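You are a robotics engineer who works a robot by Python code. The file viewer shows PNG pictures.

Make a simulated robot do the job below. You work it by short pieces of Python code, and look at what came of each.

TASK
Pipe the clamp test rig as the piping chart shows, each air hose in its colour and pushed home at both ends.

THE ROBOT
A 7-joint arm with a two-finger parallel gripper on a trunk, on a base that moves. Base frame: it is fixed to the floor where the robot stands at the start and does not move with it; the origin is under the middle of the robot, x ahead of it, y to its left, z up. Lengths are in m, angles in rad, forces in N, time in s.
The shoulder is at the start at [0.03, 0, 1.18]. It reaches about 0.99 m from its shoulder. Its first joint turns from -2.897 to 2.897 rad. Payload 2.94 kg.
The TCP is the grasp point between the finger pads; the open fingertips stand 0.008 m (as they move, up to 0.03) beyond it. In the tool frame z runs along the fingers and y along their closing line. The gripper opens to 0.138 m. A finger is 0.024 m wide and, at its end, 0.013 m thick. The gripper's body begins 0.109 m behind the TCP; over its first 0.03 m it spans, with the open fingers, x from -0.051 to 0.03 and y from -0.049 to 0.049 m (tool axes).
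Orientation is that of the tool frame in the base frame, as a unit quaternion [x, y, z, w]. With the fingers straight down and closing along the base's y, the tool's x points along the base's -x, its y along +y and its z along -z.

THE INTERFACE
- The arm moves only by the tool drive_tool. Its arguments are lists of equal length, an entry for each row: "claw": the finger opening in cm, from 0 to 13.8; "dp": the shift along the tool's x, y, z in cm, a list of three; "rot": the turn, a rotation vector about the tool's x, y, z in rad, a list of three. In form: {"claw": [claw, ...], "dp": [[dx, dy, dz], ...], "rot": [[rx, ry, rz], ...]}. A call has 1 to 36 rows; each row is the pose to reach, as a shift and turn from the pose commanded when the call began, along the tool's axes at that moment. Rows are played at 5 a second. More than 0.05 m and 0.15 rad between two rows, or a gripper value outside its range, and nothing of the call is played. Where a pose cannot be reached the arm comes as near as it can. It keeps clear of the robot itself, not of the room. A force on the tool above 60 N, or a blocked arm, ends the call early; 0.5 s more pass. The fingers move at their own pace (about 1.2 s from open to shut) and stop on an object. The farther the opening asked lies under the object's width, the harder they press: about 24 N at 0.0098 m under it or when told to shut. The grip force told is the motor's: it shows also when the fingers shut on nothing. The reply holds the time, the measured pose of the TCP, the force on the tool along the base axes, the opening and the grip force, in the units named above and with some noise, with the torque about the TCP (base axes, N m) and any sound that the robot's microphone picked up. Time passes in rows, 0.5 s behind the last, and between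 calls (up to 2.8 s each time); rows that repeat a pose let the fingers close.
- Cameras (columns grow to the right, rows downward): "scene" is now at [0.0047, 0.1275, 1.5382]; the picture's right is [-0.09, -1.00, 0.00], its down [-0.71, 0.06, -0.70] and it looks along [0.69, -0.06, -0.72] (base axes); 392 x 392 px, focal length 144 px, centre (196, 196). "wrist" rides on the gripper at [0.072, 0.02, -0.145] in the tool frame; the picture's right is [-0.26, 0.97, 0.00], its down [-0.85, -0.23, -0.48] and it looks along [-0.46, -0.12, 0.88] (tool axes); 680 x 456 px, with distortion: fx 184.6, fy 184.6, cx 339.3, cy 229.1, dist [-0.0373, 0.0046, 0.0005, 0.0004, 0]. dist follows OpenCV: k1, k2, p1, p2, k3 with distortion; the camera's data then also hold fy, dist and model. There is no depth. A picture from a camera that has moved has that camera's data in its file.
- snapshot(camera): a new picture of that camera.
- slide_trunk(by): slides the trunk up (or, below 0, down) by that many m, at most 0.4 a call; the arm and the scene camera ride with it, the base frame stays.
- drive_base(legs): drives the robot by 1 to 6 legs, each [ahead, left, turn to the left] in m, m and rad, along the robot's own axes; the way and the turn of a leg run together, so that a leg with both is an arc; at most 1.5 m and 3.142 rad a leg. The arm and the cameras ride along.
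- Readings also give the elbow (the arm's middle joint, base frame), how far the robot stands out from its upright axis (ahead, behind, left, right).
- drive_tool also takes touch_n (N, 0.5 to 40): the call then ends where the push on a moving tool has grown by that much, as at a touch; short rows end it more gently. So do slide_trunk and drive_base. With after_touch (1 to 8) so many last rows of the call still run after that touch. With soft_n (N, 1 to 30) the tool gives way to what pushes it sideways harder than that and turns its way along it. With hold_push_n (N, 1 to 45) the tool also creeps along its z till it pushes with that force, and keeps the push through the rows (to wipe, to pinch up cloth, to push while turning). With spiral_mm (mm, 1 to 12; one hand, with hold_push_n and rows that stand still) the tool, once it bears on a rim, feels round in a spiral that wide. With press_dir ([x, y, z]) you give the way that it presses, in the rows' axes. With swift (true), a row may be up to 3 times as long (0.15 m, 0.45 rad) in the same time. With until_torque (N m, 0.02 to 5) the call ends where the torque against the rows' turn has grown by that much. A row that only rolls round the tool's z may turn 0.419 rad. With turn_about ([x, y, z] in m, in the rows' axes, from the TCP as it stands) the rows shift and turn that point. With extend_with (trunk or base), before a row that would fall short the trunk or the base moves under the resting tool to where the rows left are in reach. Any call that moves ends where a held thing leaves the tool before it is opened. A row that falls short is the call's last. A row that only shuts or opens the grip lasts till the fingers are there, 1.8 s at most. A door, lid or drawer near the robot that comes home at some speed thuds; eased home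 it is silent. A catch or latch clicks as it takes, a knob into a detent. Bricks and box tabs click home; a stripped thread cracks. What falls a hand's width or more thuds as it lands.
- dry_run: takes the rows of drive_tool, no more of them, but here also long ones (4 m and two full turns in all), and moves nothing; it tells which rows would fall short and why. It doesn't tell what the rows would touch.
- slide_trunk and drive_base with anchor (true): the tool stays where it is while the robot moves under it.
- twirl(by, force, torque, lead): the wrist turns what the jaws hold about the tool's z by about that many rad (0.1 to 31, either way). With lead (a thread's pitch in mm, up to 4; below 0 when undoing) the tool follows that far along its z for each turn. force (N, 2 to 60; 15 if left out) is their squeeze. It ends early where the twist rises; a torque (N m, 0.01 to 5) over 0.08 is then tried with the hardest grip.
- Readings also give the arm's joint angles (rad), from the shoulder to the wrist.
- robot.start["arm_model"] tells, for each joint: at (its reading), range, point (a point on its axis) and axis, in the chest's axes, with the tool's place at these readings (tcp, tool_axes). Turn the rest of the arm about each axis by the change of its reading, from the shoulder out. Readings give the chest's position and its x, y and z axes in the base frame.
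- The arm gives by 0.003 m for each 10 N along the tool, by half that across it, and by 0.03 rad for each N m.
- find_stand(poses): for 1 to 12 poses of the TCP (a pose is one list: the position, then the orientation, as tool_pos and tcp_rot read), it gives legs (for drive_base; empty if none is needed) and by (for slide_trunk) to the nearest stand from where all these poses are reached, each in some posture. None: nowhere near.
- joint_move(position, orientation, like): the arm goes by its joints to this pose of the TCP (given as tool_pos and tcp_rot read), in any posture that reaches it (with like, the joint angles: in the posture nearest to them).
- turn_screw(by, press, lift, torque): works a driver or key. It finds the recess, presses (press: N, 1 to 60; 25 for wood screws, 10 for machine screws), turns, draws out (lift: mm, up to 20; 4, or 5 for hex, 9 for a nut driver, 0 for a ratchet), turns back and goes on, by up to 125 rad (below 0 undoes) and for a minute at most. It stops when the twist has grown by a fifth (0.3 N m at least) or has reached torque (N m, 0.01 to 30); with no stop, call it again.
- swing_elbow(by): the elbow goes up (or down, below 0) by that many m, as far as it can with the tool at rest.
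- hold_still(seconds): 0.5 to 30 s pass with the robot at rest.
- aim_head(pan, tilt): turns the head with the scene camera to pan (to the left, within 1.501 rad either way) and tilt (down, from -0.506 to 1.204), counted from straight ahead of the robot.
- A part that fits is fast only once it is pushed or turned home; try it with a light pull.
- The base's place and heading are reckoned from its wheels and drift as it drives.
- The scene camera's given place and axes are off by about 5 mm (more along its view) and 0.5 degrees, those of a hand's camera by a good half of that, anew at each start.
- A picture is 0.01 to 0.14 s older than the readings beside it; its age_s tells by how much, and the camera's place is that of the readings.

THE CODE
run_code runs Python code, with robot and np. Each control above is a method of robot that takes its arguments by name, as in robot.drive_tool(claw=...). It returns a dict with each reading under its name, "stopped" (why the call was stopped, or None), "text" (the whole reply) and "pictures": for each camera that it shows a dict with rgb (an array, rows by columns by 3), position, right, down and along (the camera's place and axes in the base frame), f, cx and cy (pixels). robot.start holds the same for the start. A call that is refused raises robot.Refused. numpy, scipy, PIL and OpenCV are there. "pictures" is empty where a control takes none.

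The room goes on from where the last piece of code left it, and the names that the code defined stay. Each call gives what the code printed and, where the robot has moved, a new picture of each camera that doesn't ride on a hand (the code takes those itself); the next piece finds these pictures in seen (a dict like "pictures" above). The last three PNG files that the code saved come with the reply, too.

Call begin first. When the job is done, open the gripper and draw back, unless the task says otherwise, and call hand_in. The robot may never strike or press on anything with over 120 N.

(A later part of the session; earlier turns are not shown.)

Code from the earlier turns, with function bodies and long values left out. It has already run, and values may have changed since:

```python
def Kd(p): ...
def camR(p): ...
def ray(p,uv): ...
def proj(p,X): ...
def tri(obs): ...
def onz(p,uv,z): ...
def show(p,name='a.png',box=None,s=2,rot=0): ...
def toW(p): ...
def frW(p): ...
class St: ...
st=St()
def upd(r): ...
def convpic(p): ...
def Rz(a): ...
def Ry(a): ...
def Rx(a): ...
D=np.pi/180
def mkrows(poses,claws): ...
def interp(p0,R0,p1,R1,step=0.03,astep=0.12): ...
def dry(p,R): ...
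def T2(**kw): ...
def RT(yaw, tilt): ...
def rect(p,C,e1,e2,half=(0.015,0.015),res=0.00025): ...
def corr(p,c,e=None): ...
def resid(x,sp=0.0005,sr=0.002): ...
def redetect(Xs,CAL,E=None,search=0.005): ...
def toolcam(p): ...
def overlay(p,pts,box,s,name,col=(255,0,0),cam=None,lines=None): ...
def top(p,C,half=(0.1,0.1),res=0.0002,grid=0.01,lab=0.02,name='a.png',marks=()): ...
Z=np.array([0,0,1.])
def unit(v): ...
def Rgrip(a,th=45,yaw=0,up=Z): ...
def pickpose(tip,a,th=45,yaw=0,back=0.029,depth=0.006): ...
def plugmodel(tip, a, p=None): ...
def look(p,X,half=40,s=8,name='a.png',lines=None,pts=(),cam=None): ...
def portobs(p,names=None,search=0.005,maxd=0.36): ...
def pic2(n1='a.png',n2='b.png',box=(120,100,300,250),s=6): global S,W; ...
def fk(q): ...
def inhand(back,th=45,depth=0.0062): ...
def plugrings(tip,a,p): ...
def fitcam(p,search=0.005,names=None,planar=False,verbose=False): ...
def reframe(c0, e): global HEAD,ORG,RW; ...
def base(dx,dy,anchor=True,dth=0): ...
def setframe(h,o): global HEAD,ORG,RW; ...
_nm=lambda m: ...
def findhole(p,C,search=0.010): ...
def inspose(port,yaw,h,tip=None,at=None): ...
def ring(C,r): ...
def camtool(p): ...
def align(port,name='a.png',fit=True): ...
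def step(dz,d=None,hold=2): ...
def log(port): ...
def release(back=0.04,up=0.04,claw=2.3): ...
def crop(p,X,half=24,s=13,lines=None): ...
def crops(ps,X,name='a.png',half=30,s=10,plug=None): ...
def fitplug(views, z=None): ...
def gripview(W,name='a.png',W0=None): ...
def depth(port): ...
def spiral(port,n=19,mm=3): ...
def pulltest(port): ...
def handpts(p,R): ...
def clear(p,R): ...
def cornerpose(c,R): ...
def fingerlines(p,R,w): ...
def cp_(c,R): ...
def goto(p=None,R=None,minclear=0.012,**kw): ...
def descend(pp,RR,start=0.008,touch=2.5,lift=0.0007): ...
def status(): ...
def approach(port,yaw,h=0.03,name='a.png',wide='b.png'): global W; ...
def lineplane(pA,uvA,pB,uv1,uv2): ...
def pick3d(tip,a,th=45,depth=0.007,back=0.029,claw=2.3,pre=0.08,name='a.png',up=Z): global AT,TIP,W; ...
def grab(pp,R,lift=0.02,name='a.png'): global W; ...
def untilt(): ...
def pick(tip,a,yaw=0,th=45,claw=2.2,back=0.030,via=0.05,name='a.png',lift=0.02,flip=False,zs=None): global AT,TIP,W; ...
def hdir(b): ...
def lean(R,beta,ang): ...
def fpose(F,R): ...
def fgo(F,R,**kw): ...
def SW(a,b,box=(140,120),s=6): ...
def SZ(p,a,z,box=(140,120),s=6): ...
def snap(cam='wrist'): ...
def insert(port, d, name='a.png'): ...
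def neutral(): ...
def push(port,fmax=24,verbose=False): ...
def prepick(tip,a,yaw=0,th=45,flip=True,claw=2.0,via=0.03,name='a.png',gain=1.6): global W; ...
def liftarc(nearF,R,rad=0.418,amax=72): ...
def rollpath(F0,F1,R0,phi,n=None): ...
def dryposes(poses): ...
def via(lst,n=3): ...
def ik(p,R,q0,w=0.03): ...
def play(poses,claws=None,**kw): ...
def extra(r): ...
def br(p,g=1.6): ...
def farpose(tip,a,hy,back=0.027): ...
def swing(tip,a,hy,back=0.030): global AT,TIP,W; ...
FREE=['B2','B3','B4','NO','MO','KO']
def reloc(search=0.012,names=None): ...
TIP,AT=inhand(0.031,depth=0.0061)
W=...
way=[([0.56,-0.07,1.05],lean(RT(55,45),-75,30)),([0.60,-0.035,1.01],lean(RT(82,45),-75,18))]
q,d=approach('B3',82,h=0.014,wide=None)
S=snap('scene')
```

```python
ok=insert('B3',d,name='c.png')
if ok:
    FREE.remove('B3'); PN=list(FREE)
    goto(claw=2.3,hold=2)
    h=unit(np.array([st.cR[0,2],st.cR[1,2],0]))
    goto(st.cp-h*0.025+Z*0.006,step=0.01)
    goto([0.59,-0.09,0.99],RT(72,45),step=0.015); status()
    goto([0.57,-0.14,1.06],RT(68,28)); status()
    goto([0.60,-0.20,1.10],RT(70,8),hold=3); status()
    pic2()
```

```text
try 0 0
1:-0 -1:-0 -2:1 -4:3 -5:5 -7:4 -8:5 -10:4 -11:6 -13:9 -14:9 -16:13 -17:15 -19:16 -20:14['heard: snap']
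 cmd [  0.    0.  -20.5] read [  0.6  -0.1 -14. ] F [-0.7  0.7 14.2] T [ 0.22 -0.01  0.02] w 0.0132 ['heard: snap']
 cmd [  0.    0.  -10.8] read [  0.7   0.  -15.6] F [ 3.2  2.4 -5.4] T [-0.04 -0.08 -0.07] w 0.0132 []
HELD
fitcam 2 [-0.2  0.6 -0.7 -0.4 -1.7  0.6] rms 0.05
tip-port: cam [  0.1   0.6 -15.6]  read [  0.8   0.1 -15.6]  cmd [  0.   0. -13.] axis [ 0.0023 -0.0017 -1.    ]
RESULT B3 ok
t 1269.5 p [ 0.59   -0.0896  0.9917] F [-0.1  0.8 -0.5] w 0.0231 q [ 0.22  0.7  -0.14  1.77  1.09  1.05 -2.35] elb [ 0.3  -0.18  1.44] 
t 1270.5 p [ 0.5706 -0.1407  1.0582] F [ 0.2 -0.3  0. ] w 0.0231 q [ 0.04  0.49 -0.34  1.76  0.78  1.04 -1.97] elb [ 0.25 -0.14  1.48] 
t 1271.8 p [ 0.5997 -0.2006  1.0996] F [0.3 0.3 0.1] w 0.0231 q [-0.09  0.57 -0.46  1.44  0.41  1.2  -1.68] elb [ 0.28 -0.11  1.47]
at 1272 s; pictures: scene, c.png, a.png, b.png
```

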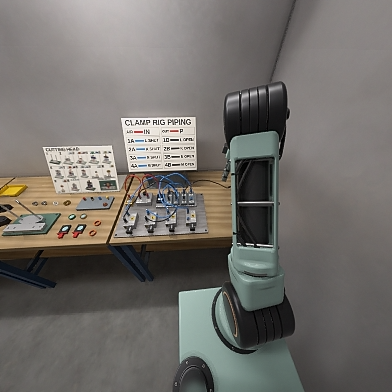

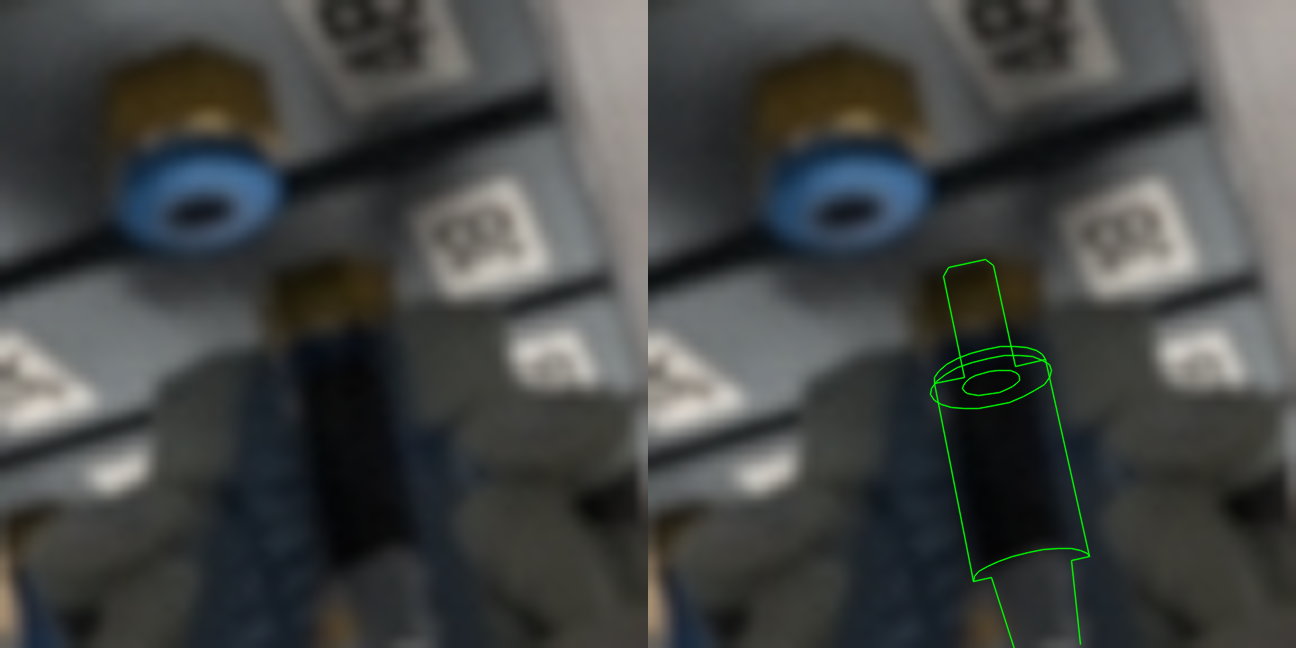

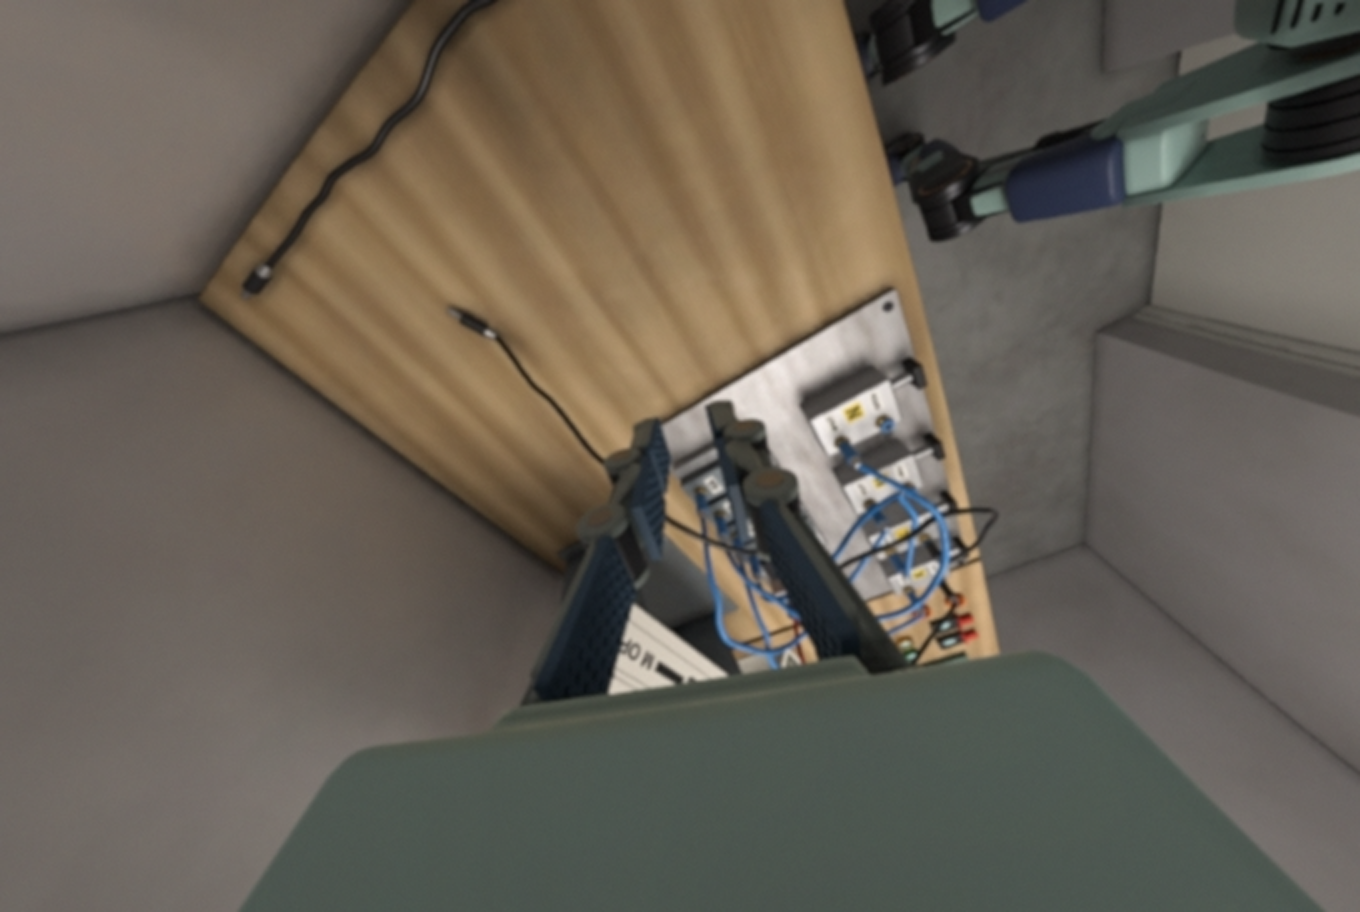

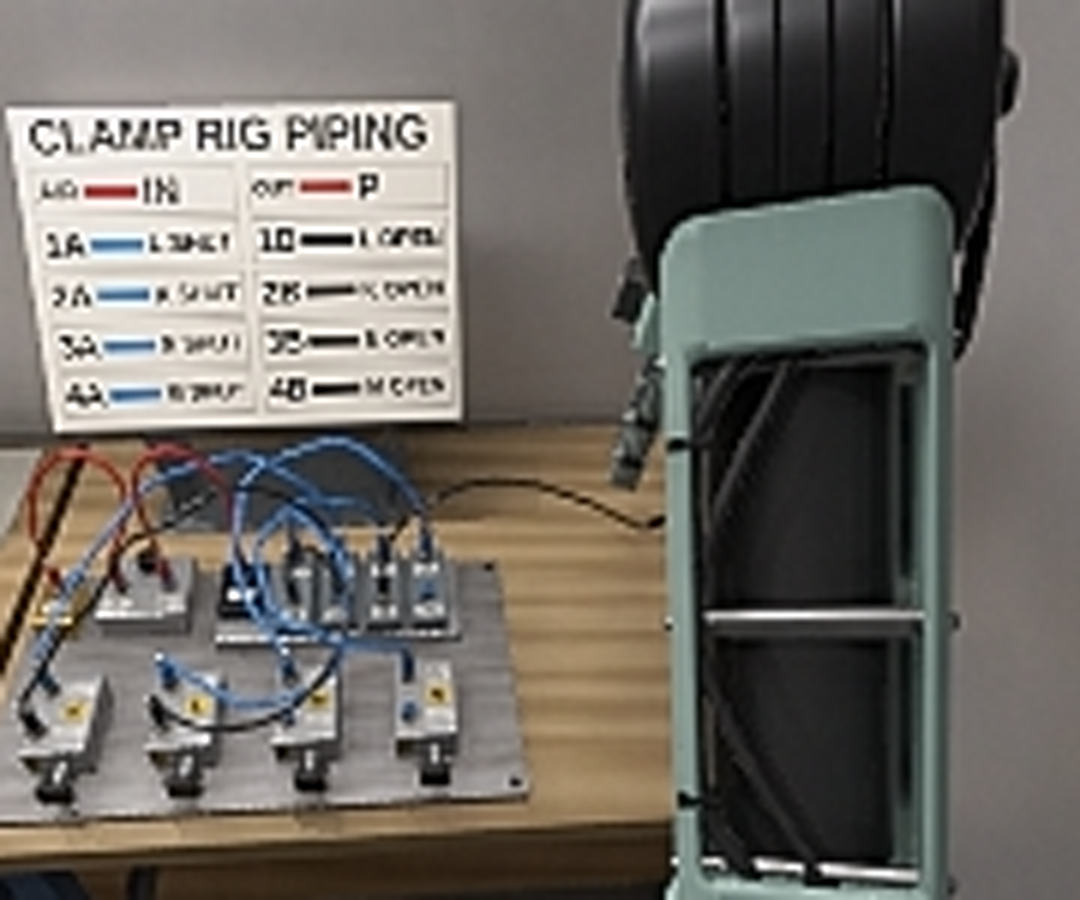

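```python
tip,a=fitplug([(W,(224,154.3),(248,168.3))],z=0.856)
hy=max(-58,np.arctan2(a[1],a[0])/D)
pp,RR=farpose(tip,a,hy,back=0.03); print(hy,clear(pp,RR))
goto([0.70,-0.26,1.04],RT(110,-25),claw=3.0)
goto(pp+Z*0.04,RR,step=0.02,hold=3); status()
W=snap(); crops([br(W,1.5)],tip-a*0.024,half=40,s=10,plug=(tip,a))
```

```text
len 0.04741293522694216
tip [ 0.771  -0.3309  0.856 ] a [ 0.3267 -0.9451  0.    ] pitch -0.0 yaw -70.9
-58 {'chart': np.float64(0.075), 'wall': np.float64(0.155), 'reach': np.float64(0.611)}
t 1276.2 p [ 0.7547 -0.2954  0.9178] F [ 0.4 -0.6  0.6] w 0.0297 q [-0.38  1.19 -0.72  1.31 -0.14  0.42 -1.82] elb [ 0.38 -0.01  1.29]
at 1276 s; pictures: scene, a.png
```

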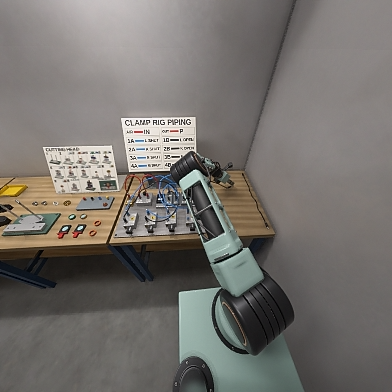

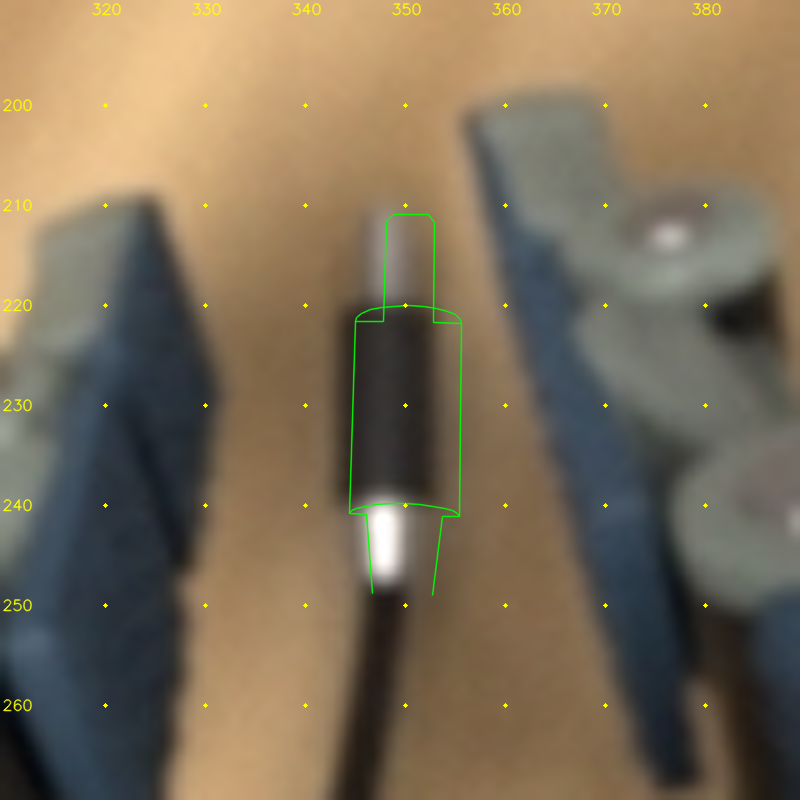

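```python
tip,a=fitplug([(W,(348.5,210.0),(348.0,248.0))],z=0.856)
yw=-66-np.arctan2(a[1],a[0])/D; print(yw,clear(*pickpose(tip,a,yaw=yw)))
ok=pick(tip,a,yaw=yw,back=0.0305,claw=2.3,via=0.03,name='c.png'); print(ok)
if ok:
    way=[([0.72,-0.28,0.96],RT(108,-42)),([0.62,-0.23,1.05],RT(85,-15)),([0.54,-0.14,1.10],RT(60,10))]
    print(dryposes(via(way)))
    for F,R in way: fgo(F,R)
    base(-0.12,0.02,anchor=True)
    fgo([0.48,-0.04,1.08],RT(48,38),hold=3)
    pic2()
```

```text
len 0.047757415970796746
tip [ 0.7739 -0.3312  0.856 ] a [ 0.3369 -0.9415  0.    ] pitch -0.0 yaw -70.3
4.310851549435185 {'chart': np.float64(0.044), 'wall': np.float64(0.155), 'reach': np.float64(0.638)}
pick [ 0.7585 -0.2911  0.879 ] {'chart': np.float64(0.044), 'wall': np.float64(0.157), 'reach': np.float64(0.638)}
touch dz 0.0004
t 1282.7 p [ 0.7583 -0.291   0.8993] F [-0.3 -0.1  0.6] w 0.0089 q [-0.37  1.29 -0.74  1.13 -0.12  0.61 -1.7 ] elb [ 0.39 -0.01  1.26] 
False
at 1283 s; pictures: scene, c.png
```

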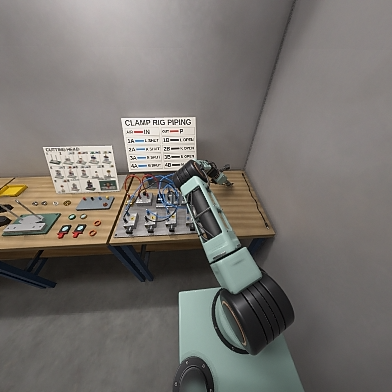

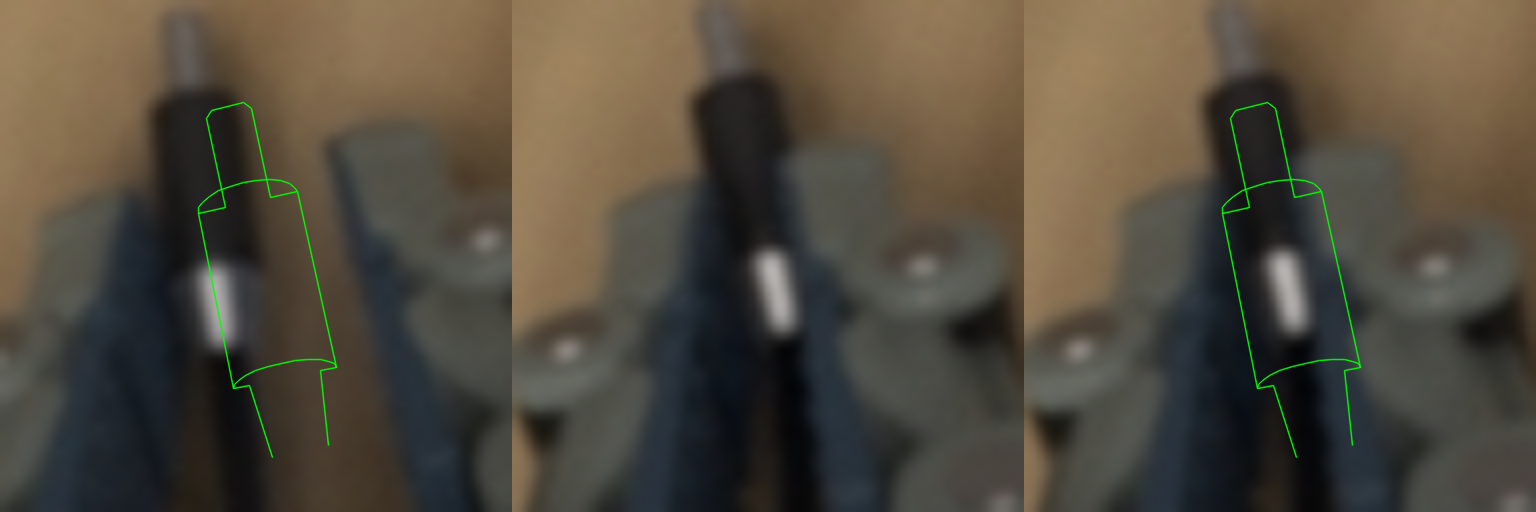

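```python
goto(st.cp-Z*0.0185,step=0.004,hold=1); goto(claw=2.3,hold=4); status()
W=br(snap(),1.4); crops([W],st.p+st.R@(TIP-AT*0.012),half=32,s=12)
```

```text
t 1285.5 p [ 0.7582 -0.2913  0.8805] F [ 0.2 -0.3  0.4] w 0.0226 q [-0.36  1.33 -0.73  1.12 -0.12  0.59 -1.68] elb [ 0.39 -0.01  1.24]
at 1286 s; pictures: scene, a.png
```

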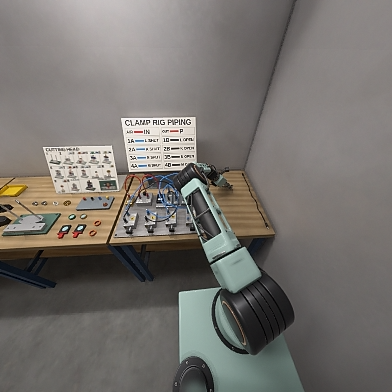

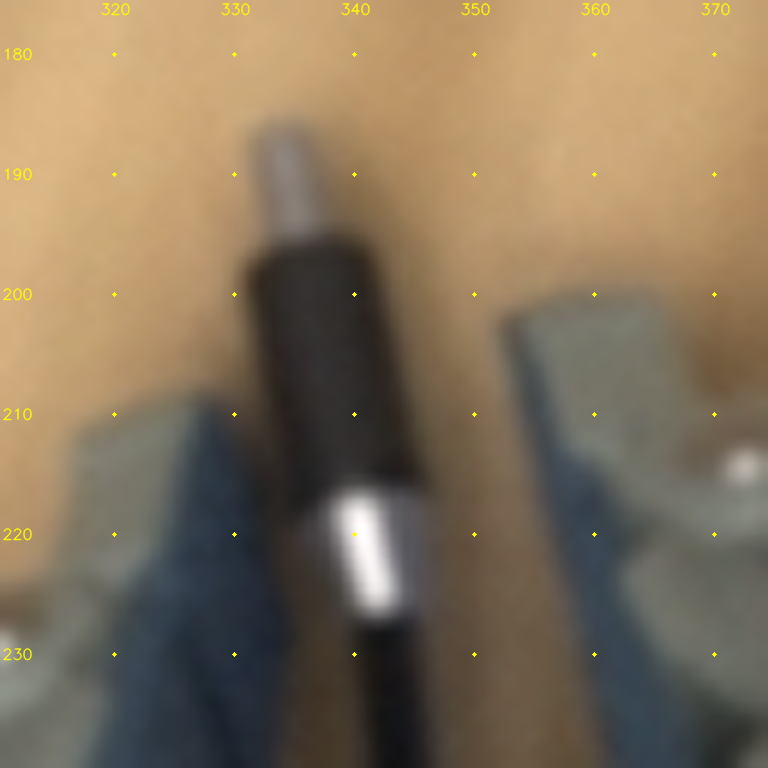

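```python
tip,a=fitplug([(W,(333.7,185.7),(343.0,226.8))],z=0.856)
pp,RR=farpose(tip,a,-66,back=0.0305); print(pp,st.cp)
pp2=np.array([pp[0],pp[1],st.cp[2]])
goto(pp2,RR,step=0.004,hold=3); status()
TIP,AT=inhand(0.0305,depth=0.0061)
W=br(snap(),1.4); gripview(W)
```

```text
len 0.04824968504704939
tip [ 0.7865 -0.3441  0.856 ] a [ 0.4213 -0.9069  0.    ] pitch -0.0 yaw -65.1
[ 0.7685 -0.305   0.879 ] [ 0.7583 -0.2911  0.881 ]
t 1287.2 p [ 0.77   -0.3045  0.8817] F [-0.1 -0.3 -0.6] w 0.0226 q [-0.31  1.35 -0.72  1.05 -0.12  0.61 -1.7 ] elb [ 0.4  -0.03  1.24]
at 1287 s; pictures: scene, a.png
```

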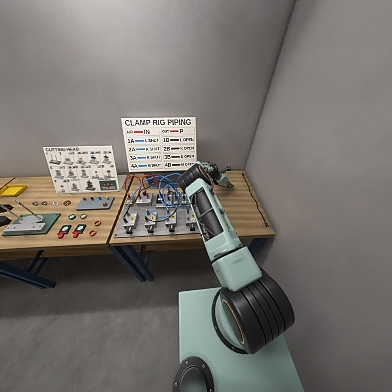

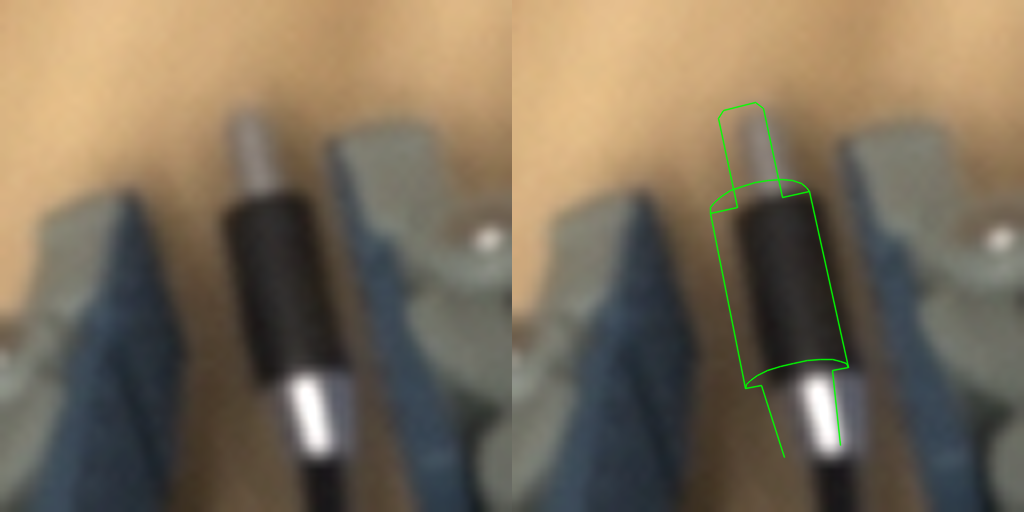

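```python
pp=pp+RR[:,1]*0.001-unit(a)*0.0008
dz=descend(pp,RR,start=0.003)
W0=br(snap(),1.4); goto(claw=0,hold=3); goto(st.cp+Z*0.02,step=0.008,hold=1); status()
W=br(snap(),1.4); gripview(W,'c.png',W0=W0)
ok=0.0115<st.w<0.014 and abs(dz)<0.0025
if ok:
    way=[([0.72,-0.28,0.96],RT(108,-42)),([0.62,-0.23,1.05],RT(85,-15)),([0.54,-0.14,1.10],RT(60,10))]
    print(dryposes(via(way)))
    for F,R in way: fgo(F,R)
    base(-0.12,0.02,anchor=True)
    fgo([0.48,-0.04,1.08],RT(48,38),hold=3)
    pic2()
```

```text
touch dz 0.0
t 1292.3 p [ 0.7669 -0.3058  0.9   ] F [-0.4 -0.4 -0.4] w 0.0126 q [-0.32  1.3  -0.71  1.09 -0.13  0.61 -1.72] elb [ 0.4  -0.02  1.26] 
every row is in reach
t 1293.8 p [ 0.7209 -0.2859  0.9839] F [ 1.1  0.1 -0.2] w 0.0126 q [-0.4   1.07 -0.72  1.27 -0.14  0.73 -1.72] elb [ 0.36 -0.01  1.33] 
t 1295.6 p [ 0.6193 -0.245   1.0676] F [ 0.5 -0.8 -0.3] w 0.0126 q [-0.26  0.72 -0.59  1.37  0.14  1.12 -1.74] elb [ 0.31 -0.07  1.44] 
t 1297.5 p [ 0.5288 -0.16    1.1089] F [-0.1 -1.2 -0.1] w 0.0126 q [-0.3   0.35 -0.59  1.78  0.42  1.06 -1.51] elb [ 0.2  -0.09  1.51] 
[] chest [-0.0963 -0.0963  1.1825]
t 1300.6 p [ 0.5289 -0.1586  1.1094] F [-0.4 -0.1 -0.1] w 0.0126 q [-0.14  0.68 -0.54  1.26  0.53  1.27 -1.5 ] elb [ 0.18 -0.08  1.44] 
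t 1302.7 p [ 0.4659 -0.0569  1.0774] F [-0.6 -0.3 -0.5] w 0.0126 q [-0.07  0.36 -0.32  1.99  1.1   0.78 -1.86] elb [ 0.09 -0.1   1.51]
at 1303 s; pictures: scene, c.png, a.png, b.png
```

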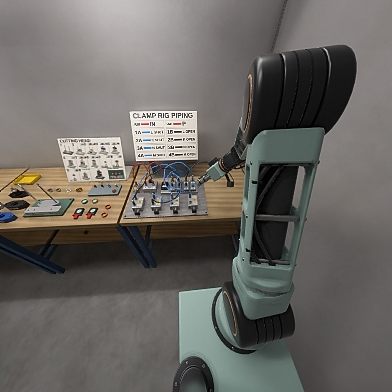

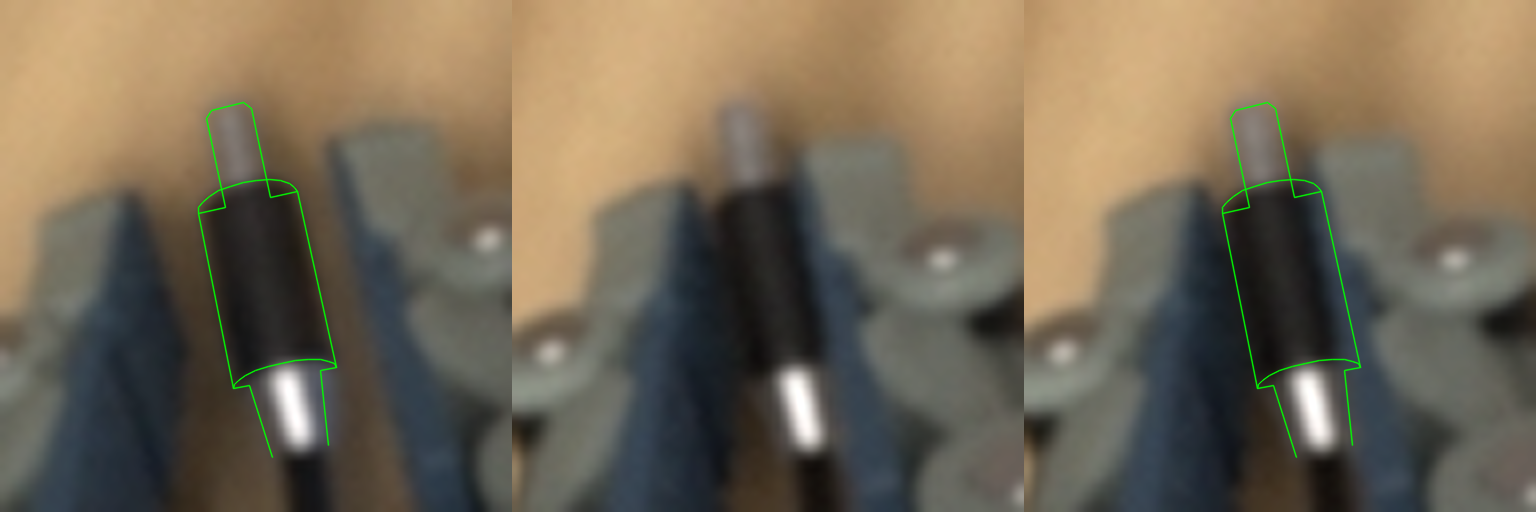

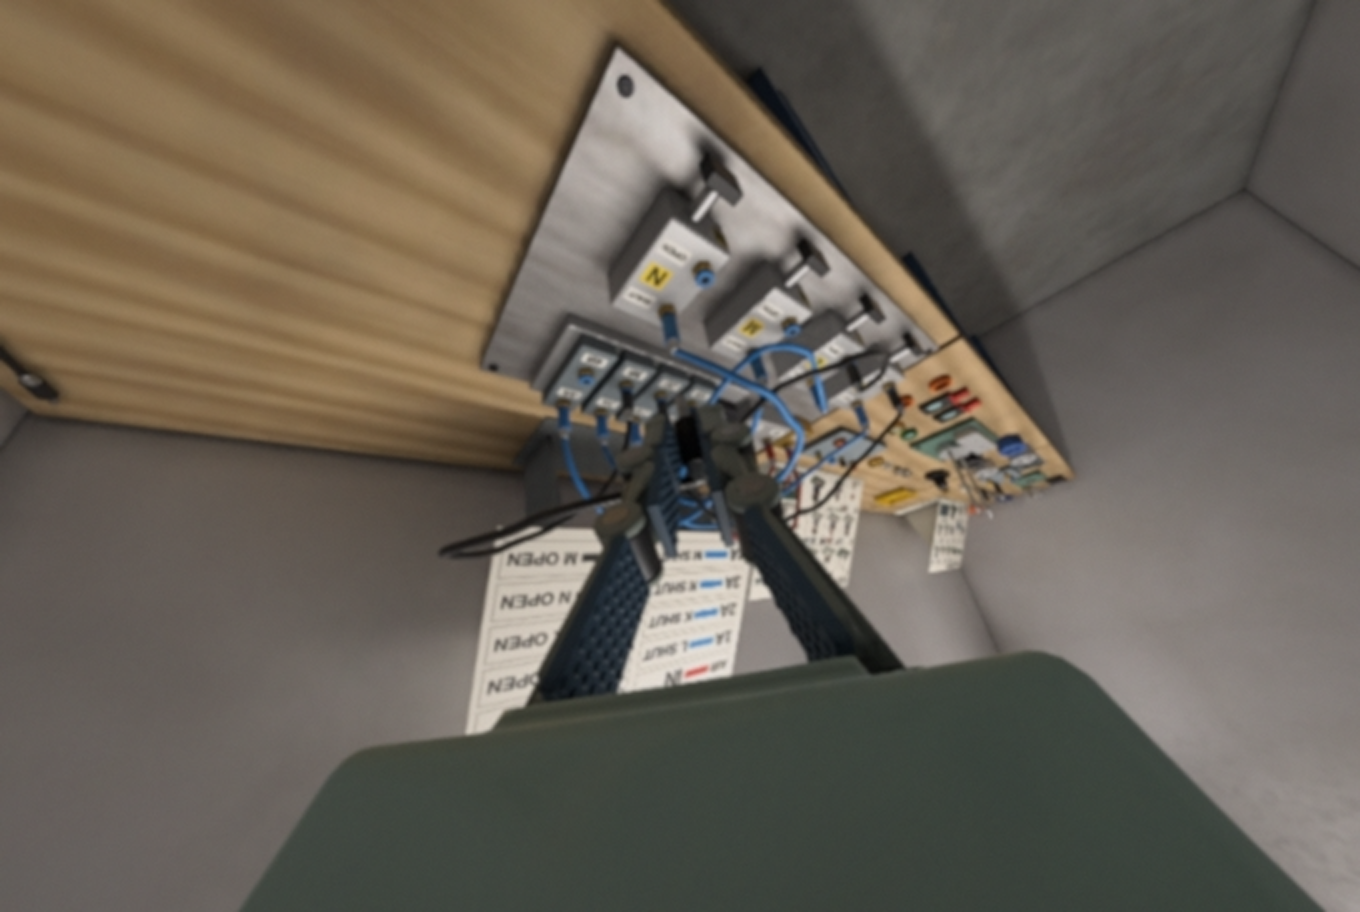

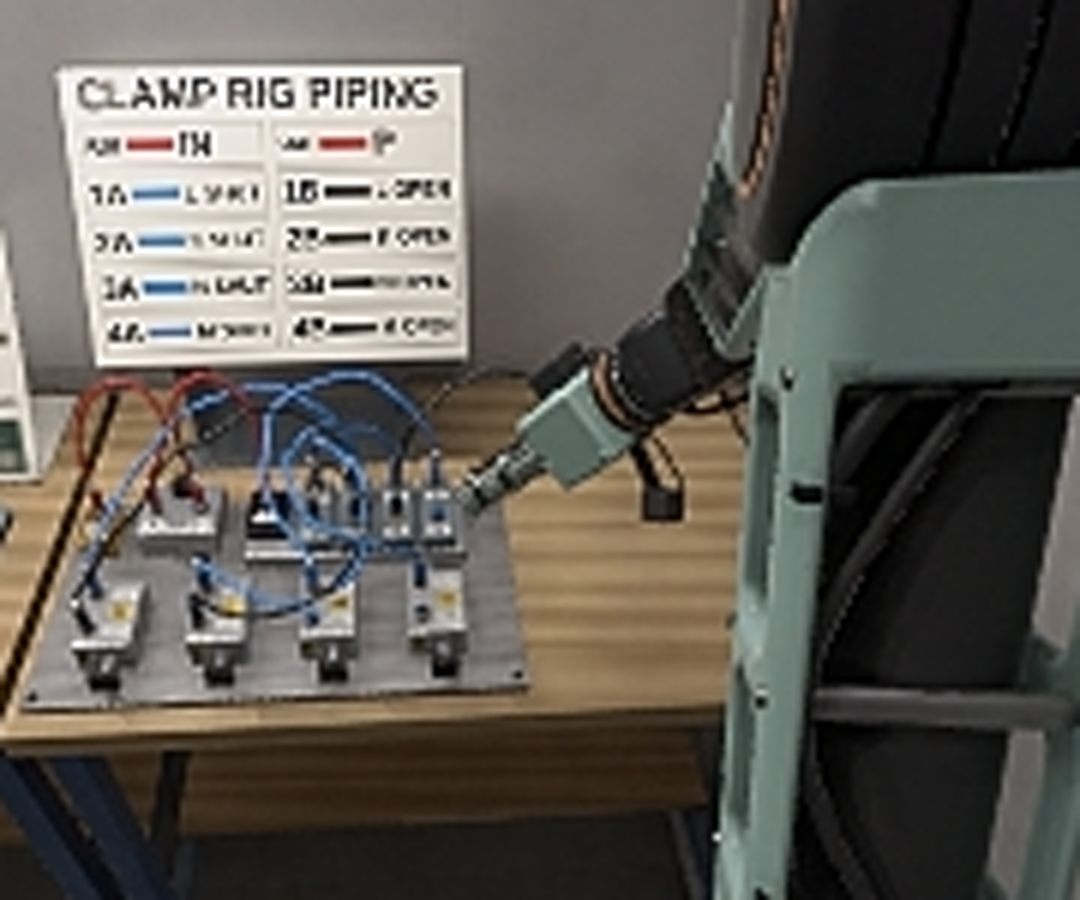

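```python
way=[([0.47,0.04,1.15],RT(40,30)),([0.47,0.20,1.16],RT(30,30))]
print(dryposes(via(way)))
for F,R in way: fgo(F,R)
goto(hold=5); W=snap(); show(W,'c.png')
fgo([0.48,0.08,1.13],RT(40,32),step=0.015)
fgo([0.475,-0.01,1.06],RT(48,42),step=0.015,hold=5)
pic2()
```

```text
every row is in reach
t 1304.4 p [0.453  0.0253 1.1518] F [-0.6  0.3 -0.6] w 0.0126 q [-0.42  0.18 -0.38  1.92  0.59  0.7  -1.03] elb [ 0.02 -0.07  1.53] 
t 1306.7 p [0.4501 0.1866 1.1609] F [ 0.4 -0.3 -0.7] w 0.0126 q [-0.86  0.28 -0.44  1.77  0.26  0.61 -0.23] elb [ 0.03 -0.01  1.52] 
t 1310.4 p [0.4618 0.0639 1.132 ] F [-1.1  0.6  0.5] w 0.0126 q [-0.42  0.23 -0.3   1.93  0.66  0.6  -1.03] elb [ 0.04 -0.06  1.53] 
t 1313.0 p [ 0.458  -0.0281  1.0579] F [-0.1  0.4  0.1] w 0.0126 q [-0.02  0.36 -0.21  2.09  1.31  0.7  -2.06] elb [ 0.09 -0.1   1.51]
at 1313 s; pictures: scene, c.png, a.png, b.png
```

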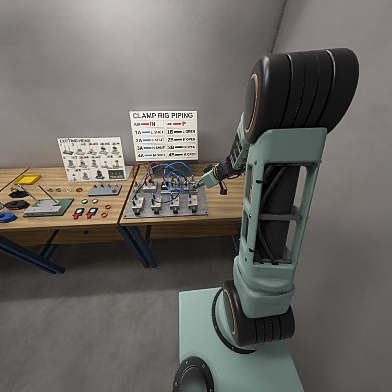

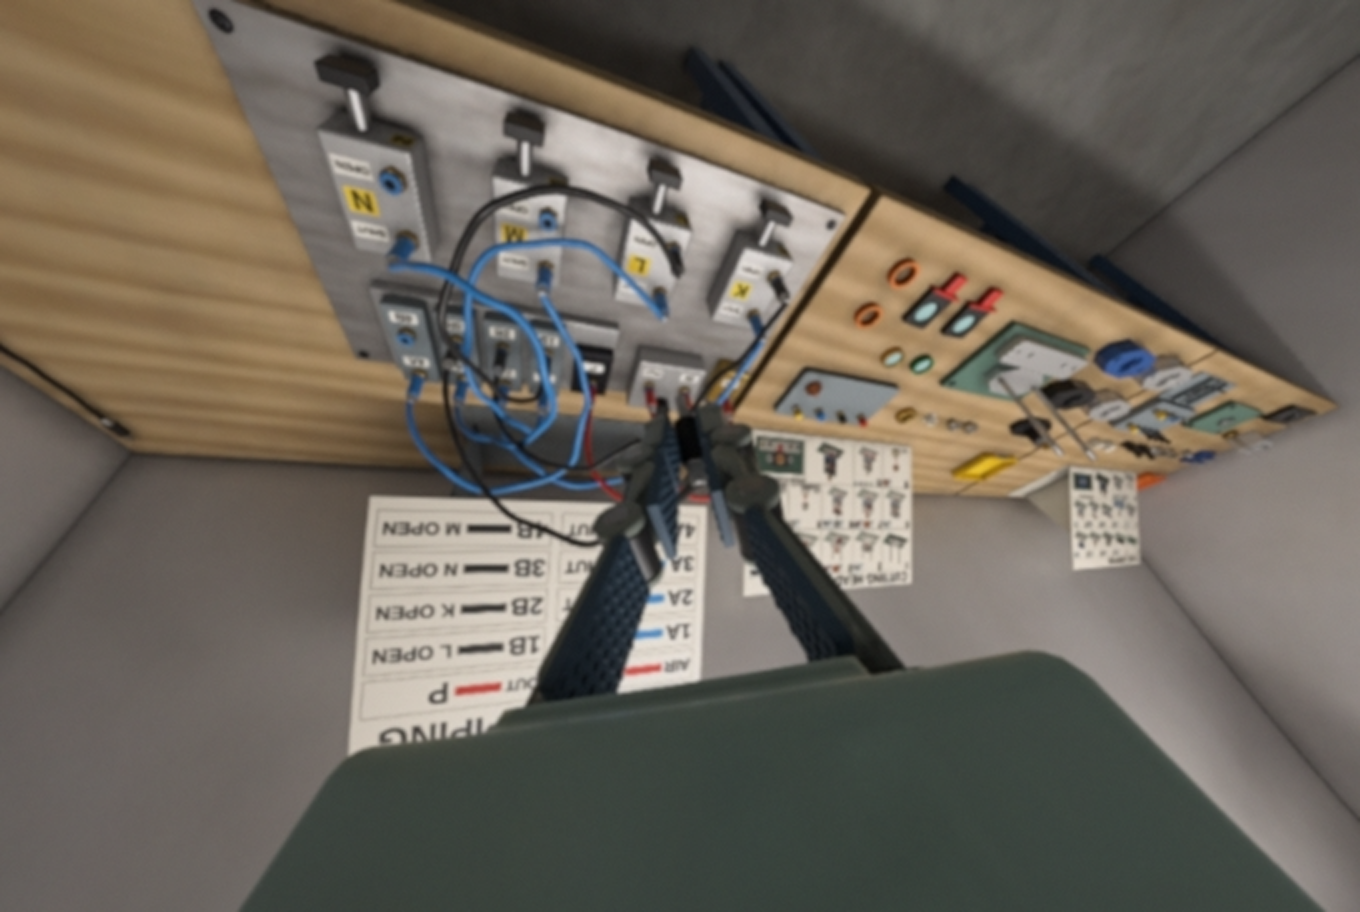

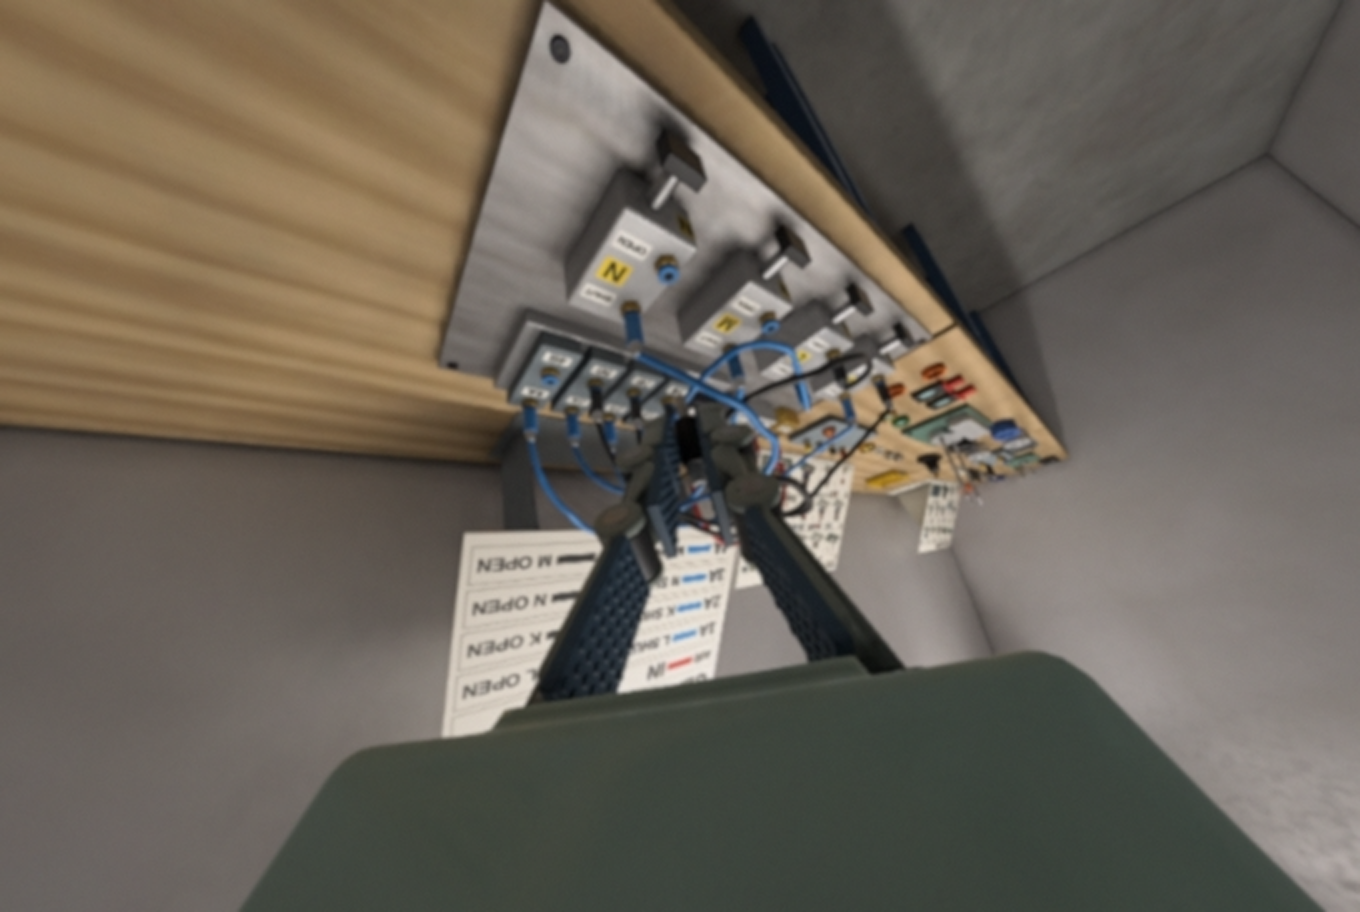

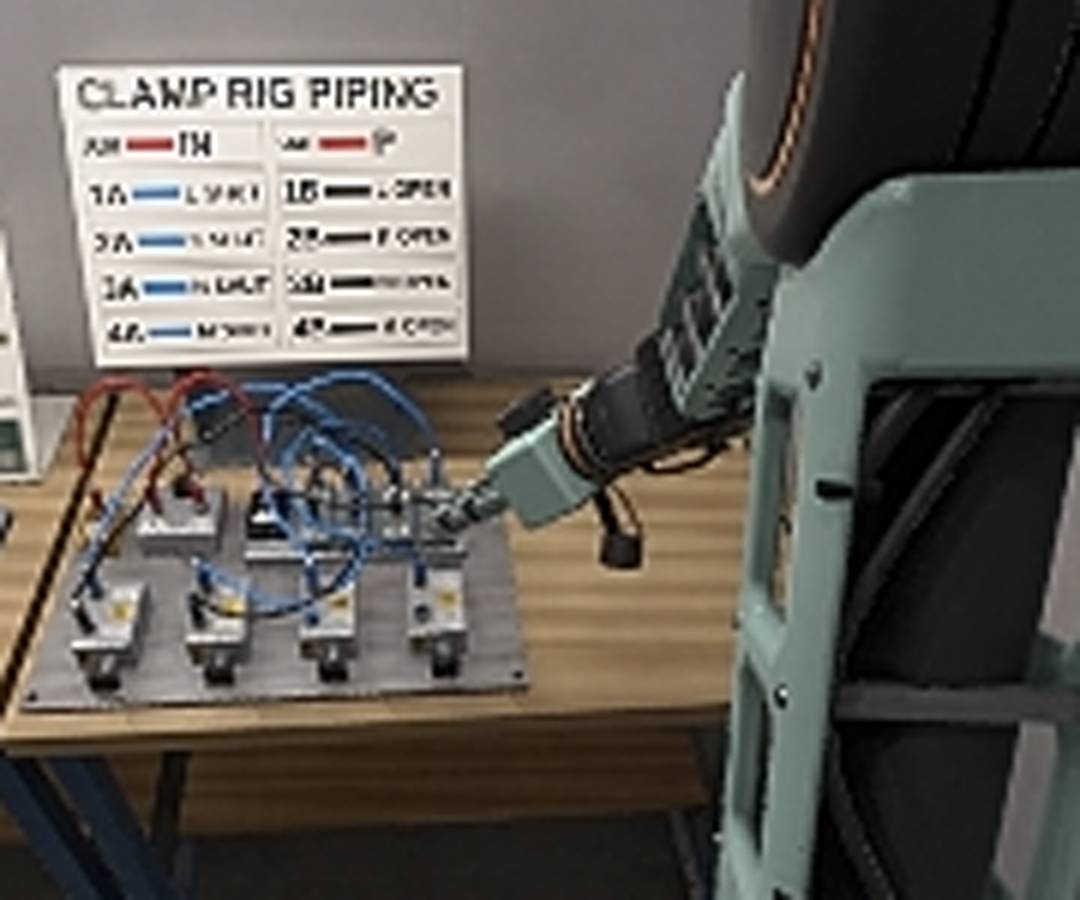

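```python
fgo([0.475,-0.005,1.02],RT(48,45),step=0.015,hold=3)
p=reloc(0.010); p=reloc(0.004)
q,d=approach('NO',48,h=0.022)
```

```text
t 1314.3 p [ 0.4594 -0.023   1.0165] F [-0.4 -0.1 -0.8] w 0.0126 q [ 0.04  0.47 -0.16  2.13  1.53  0.71 -2.32] elb [ 0.13 -0.11  1.49] 
fitcam 3 [-0.1  1.3  0.2  0.3  0.2 -0.3] rms 0.03
['B4', 'NO', 'MO']
fitcam 3 [ 0.3 -0.6  0.4  0.4  0.3  2.5] rms 0.05
['B4', 'NO', 'MO']
t 1315.3 p [ 0.4612 -0.0118  0.9774] F [ 0.2 -0.1  0.6] w 0.0126 q [ 0.04  0.56 -0.13  2.13  1.67  0.69 -2.47] elb [ 0.15 -0.11  1.47] 
t 1316.5 p [ 0.462  -0.0109  0.9605] F [0.7 0.5 0.1] w 0.0126 q [ 0.05  0.61 -0.12  2.12  1.72  0.7  -2.52] elb [ 0.17 -0.11  1.46] 
fitcam 2 [-0.5 -1.2 -0.8 -0.5  1.  -0.6] rms 0.05
tip-port: cam [-0.3  0.6  4.6]  read [-0.5  1.3  3.9]  cmd [-0.2  0.6  4.5] axis [-0.0017 -0.0025 -1.    ]
at 1317 s; pictures: scene, b.png, a.png
```

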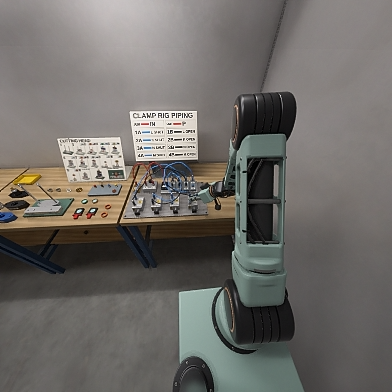

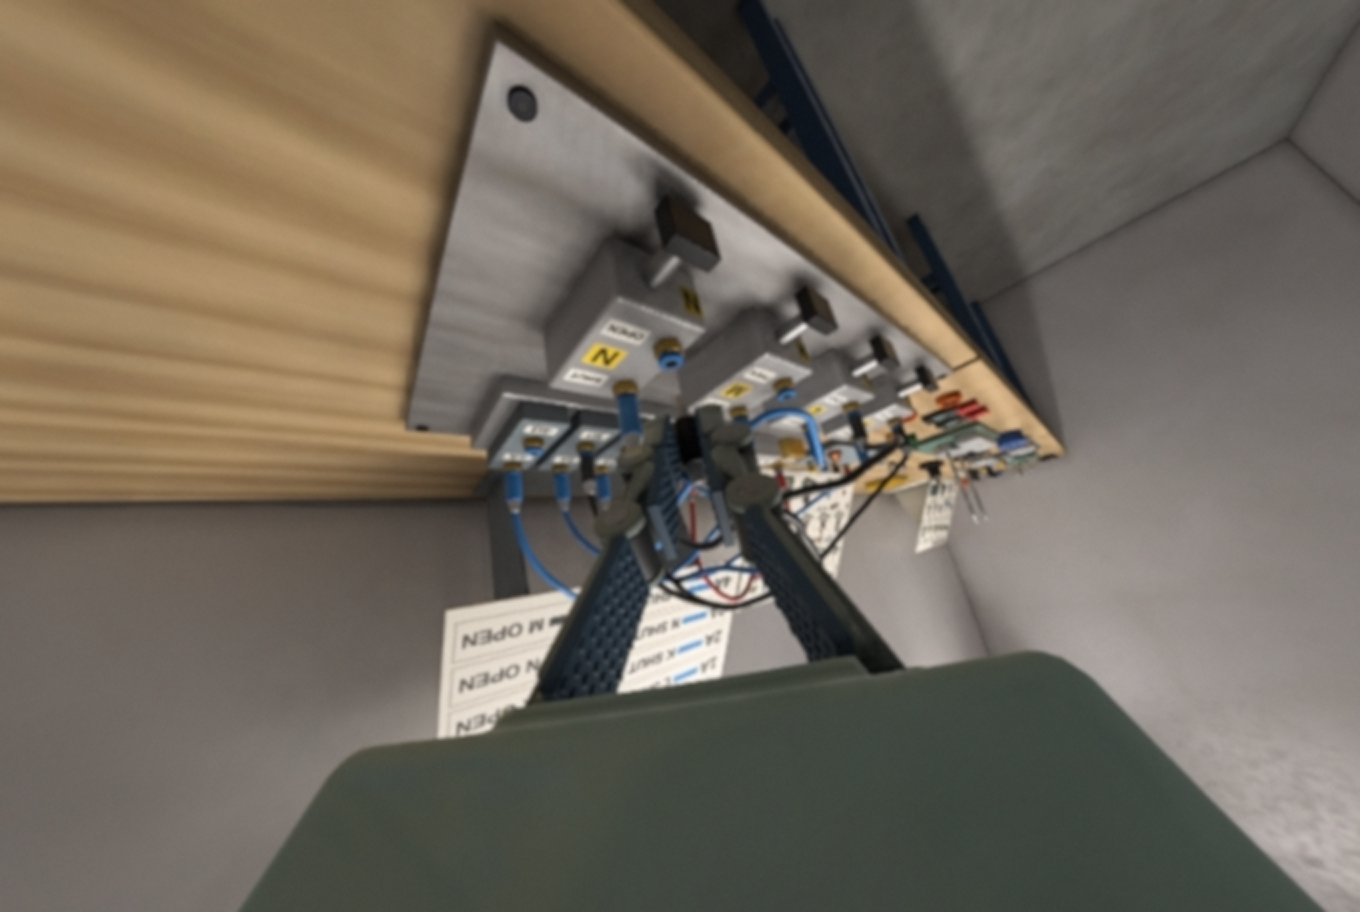

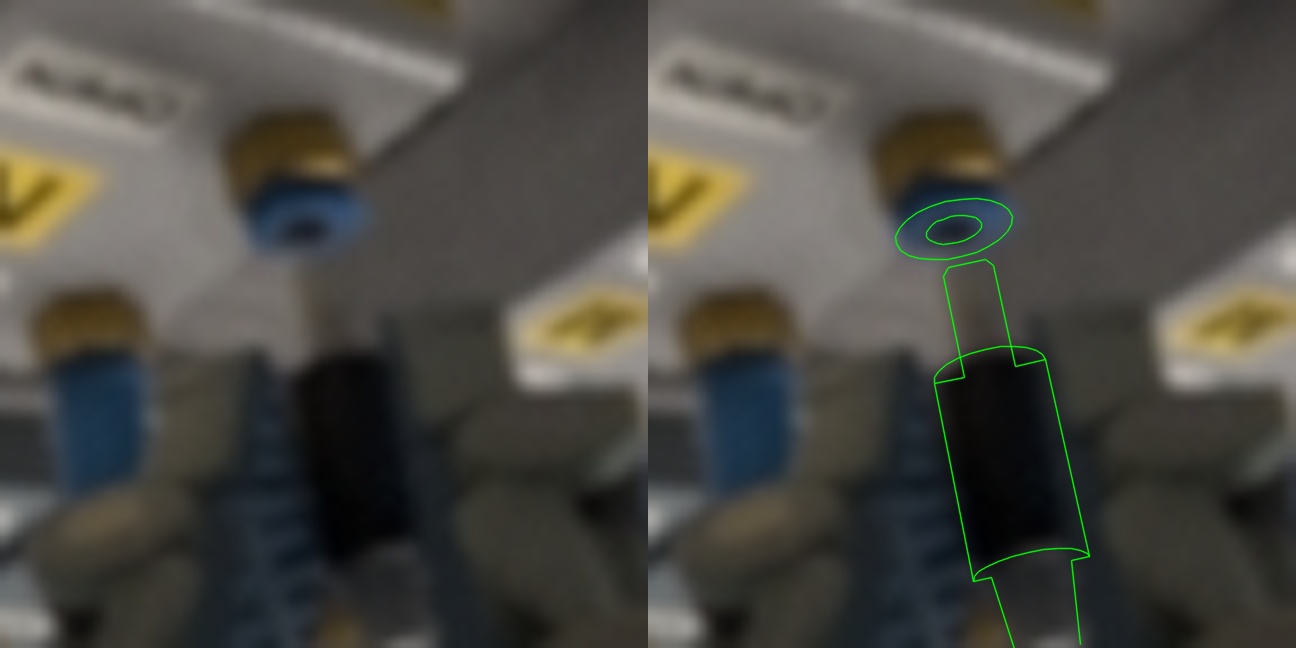

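```python
ok=insert('NO',d,name='c.png')
if ok:
    FREE.remove('NO'); PN=list(FREE)
    release(0.04,0.06)
    goto([0.47,-0.08,1.08],RT(40,20)); status()
    goto([0.51,-0.05,1.14],RT(15,0),hold=2); status()
    pic2()
```

```text
try 0 0
1:0 -1:-1 -2:3 -4:7 -5:8 -7:11
 cmd [ 0. -0. -7.] read [ 2.   0.4 -1. ] F [-2.2 -0.4 11.4] T [ 0.18 -0.18  0.01] w 0.0126 []
RIM?
try 1.3 0
1:-0 -1:-0 -2:2 -4:5 -5:3 -7:4 -8:5 -10:3 -11:6 -13:9 -14:10 -16:13 -17:14 -19:12['heard: snap']
 cmd [  0.9   1.  -19. ] read [  2.1   1.2 -14.4] F [ 0.4  2.3 11.7] T [ 0.28 -0.21  0.02] w 0.0126 ['heard: snap']
 cmd [  0.9   1.  -11.9] read [  0.2   0.5 -16.3] F [ 1.1  1.  -5.7] T [-0.05 -0.02 -0.05] w 0.0126 []
HELD
tip-port: cam [  2.1   2.3 -14.9]  read [  0.1   0.7 -16.2]  cmd [  0.9   1.  -14.9] axis [ 0.0003  0.0014 -1.    ]
RESULT NO ok
t 1340.6 p [ 0.4366 -0.0398  1.0063] F [0.6 0.1 0.6] w 0.0226 q [ 0.09  0.46 -0.17  2.19  1.55  0.74 -2.41] elb [ 0.12 -0.11  1.49] 
t 1341.9 p [ 0.4685 -0.0807  1.079 ] F [-0.7  1.2  0.3] w 0.0226 q [-0.27  0.39 -0.45  1.81  0.59  0.81 -1.2 ] elb [ 0.1  -0.06  1.5 ] 
t 1343.5 p [ 0.5109 -0.0492  1.1403] F [ 0.6 -0.3  0.7] w 0.0226 q [-0.44  0.67 -0.65  1.21  0.39  1.38 -0.42] elb [ 0.16 -0.01  1.45]
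at 1344 s; pictures: scene, c.png, a.png, b.png
```

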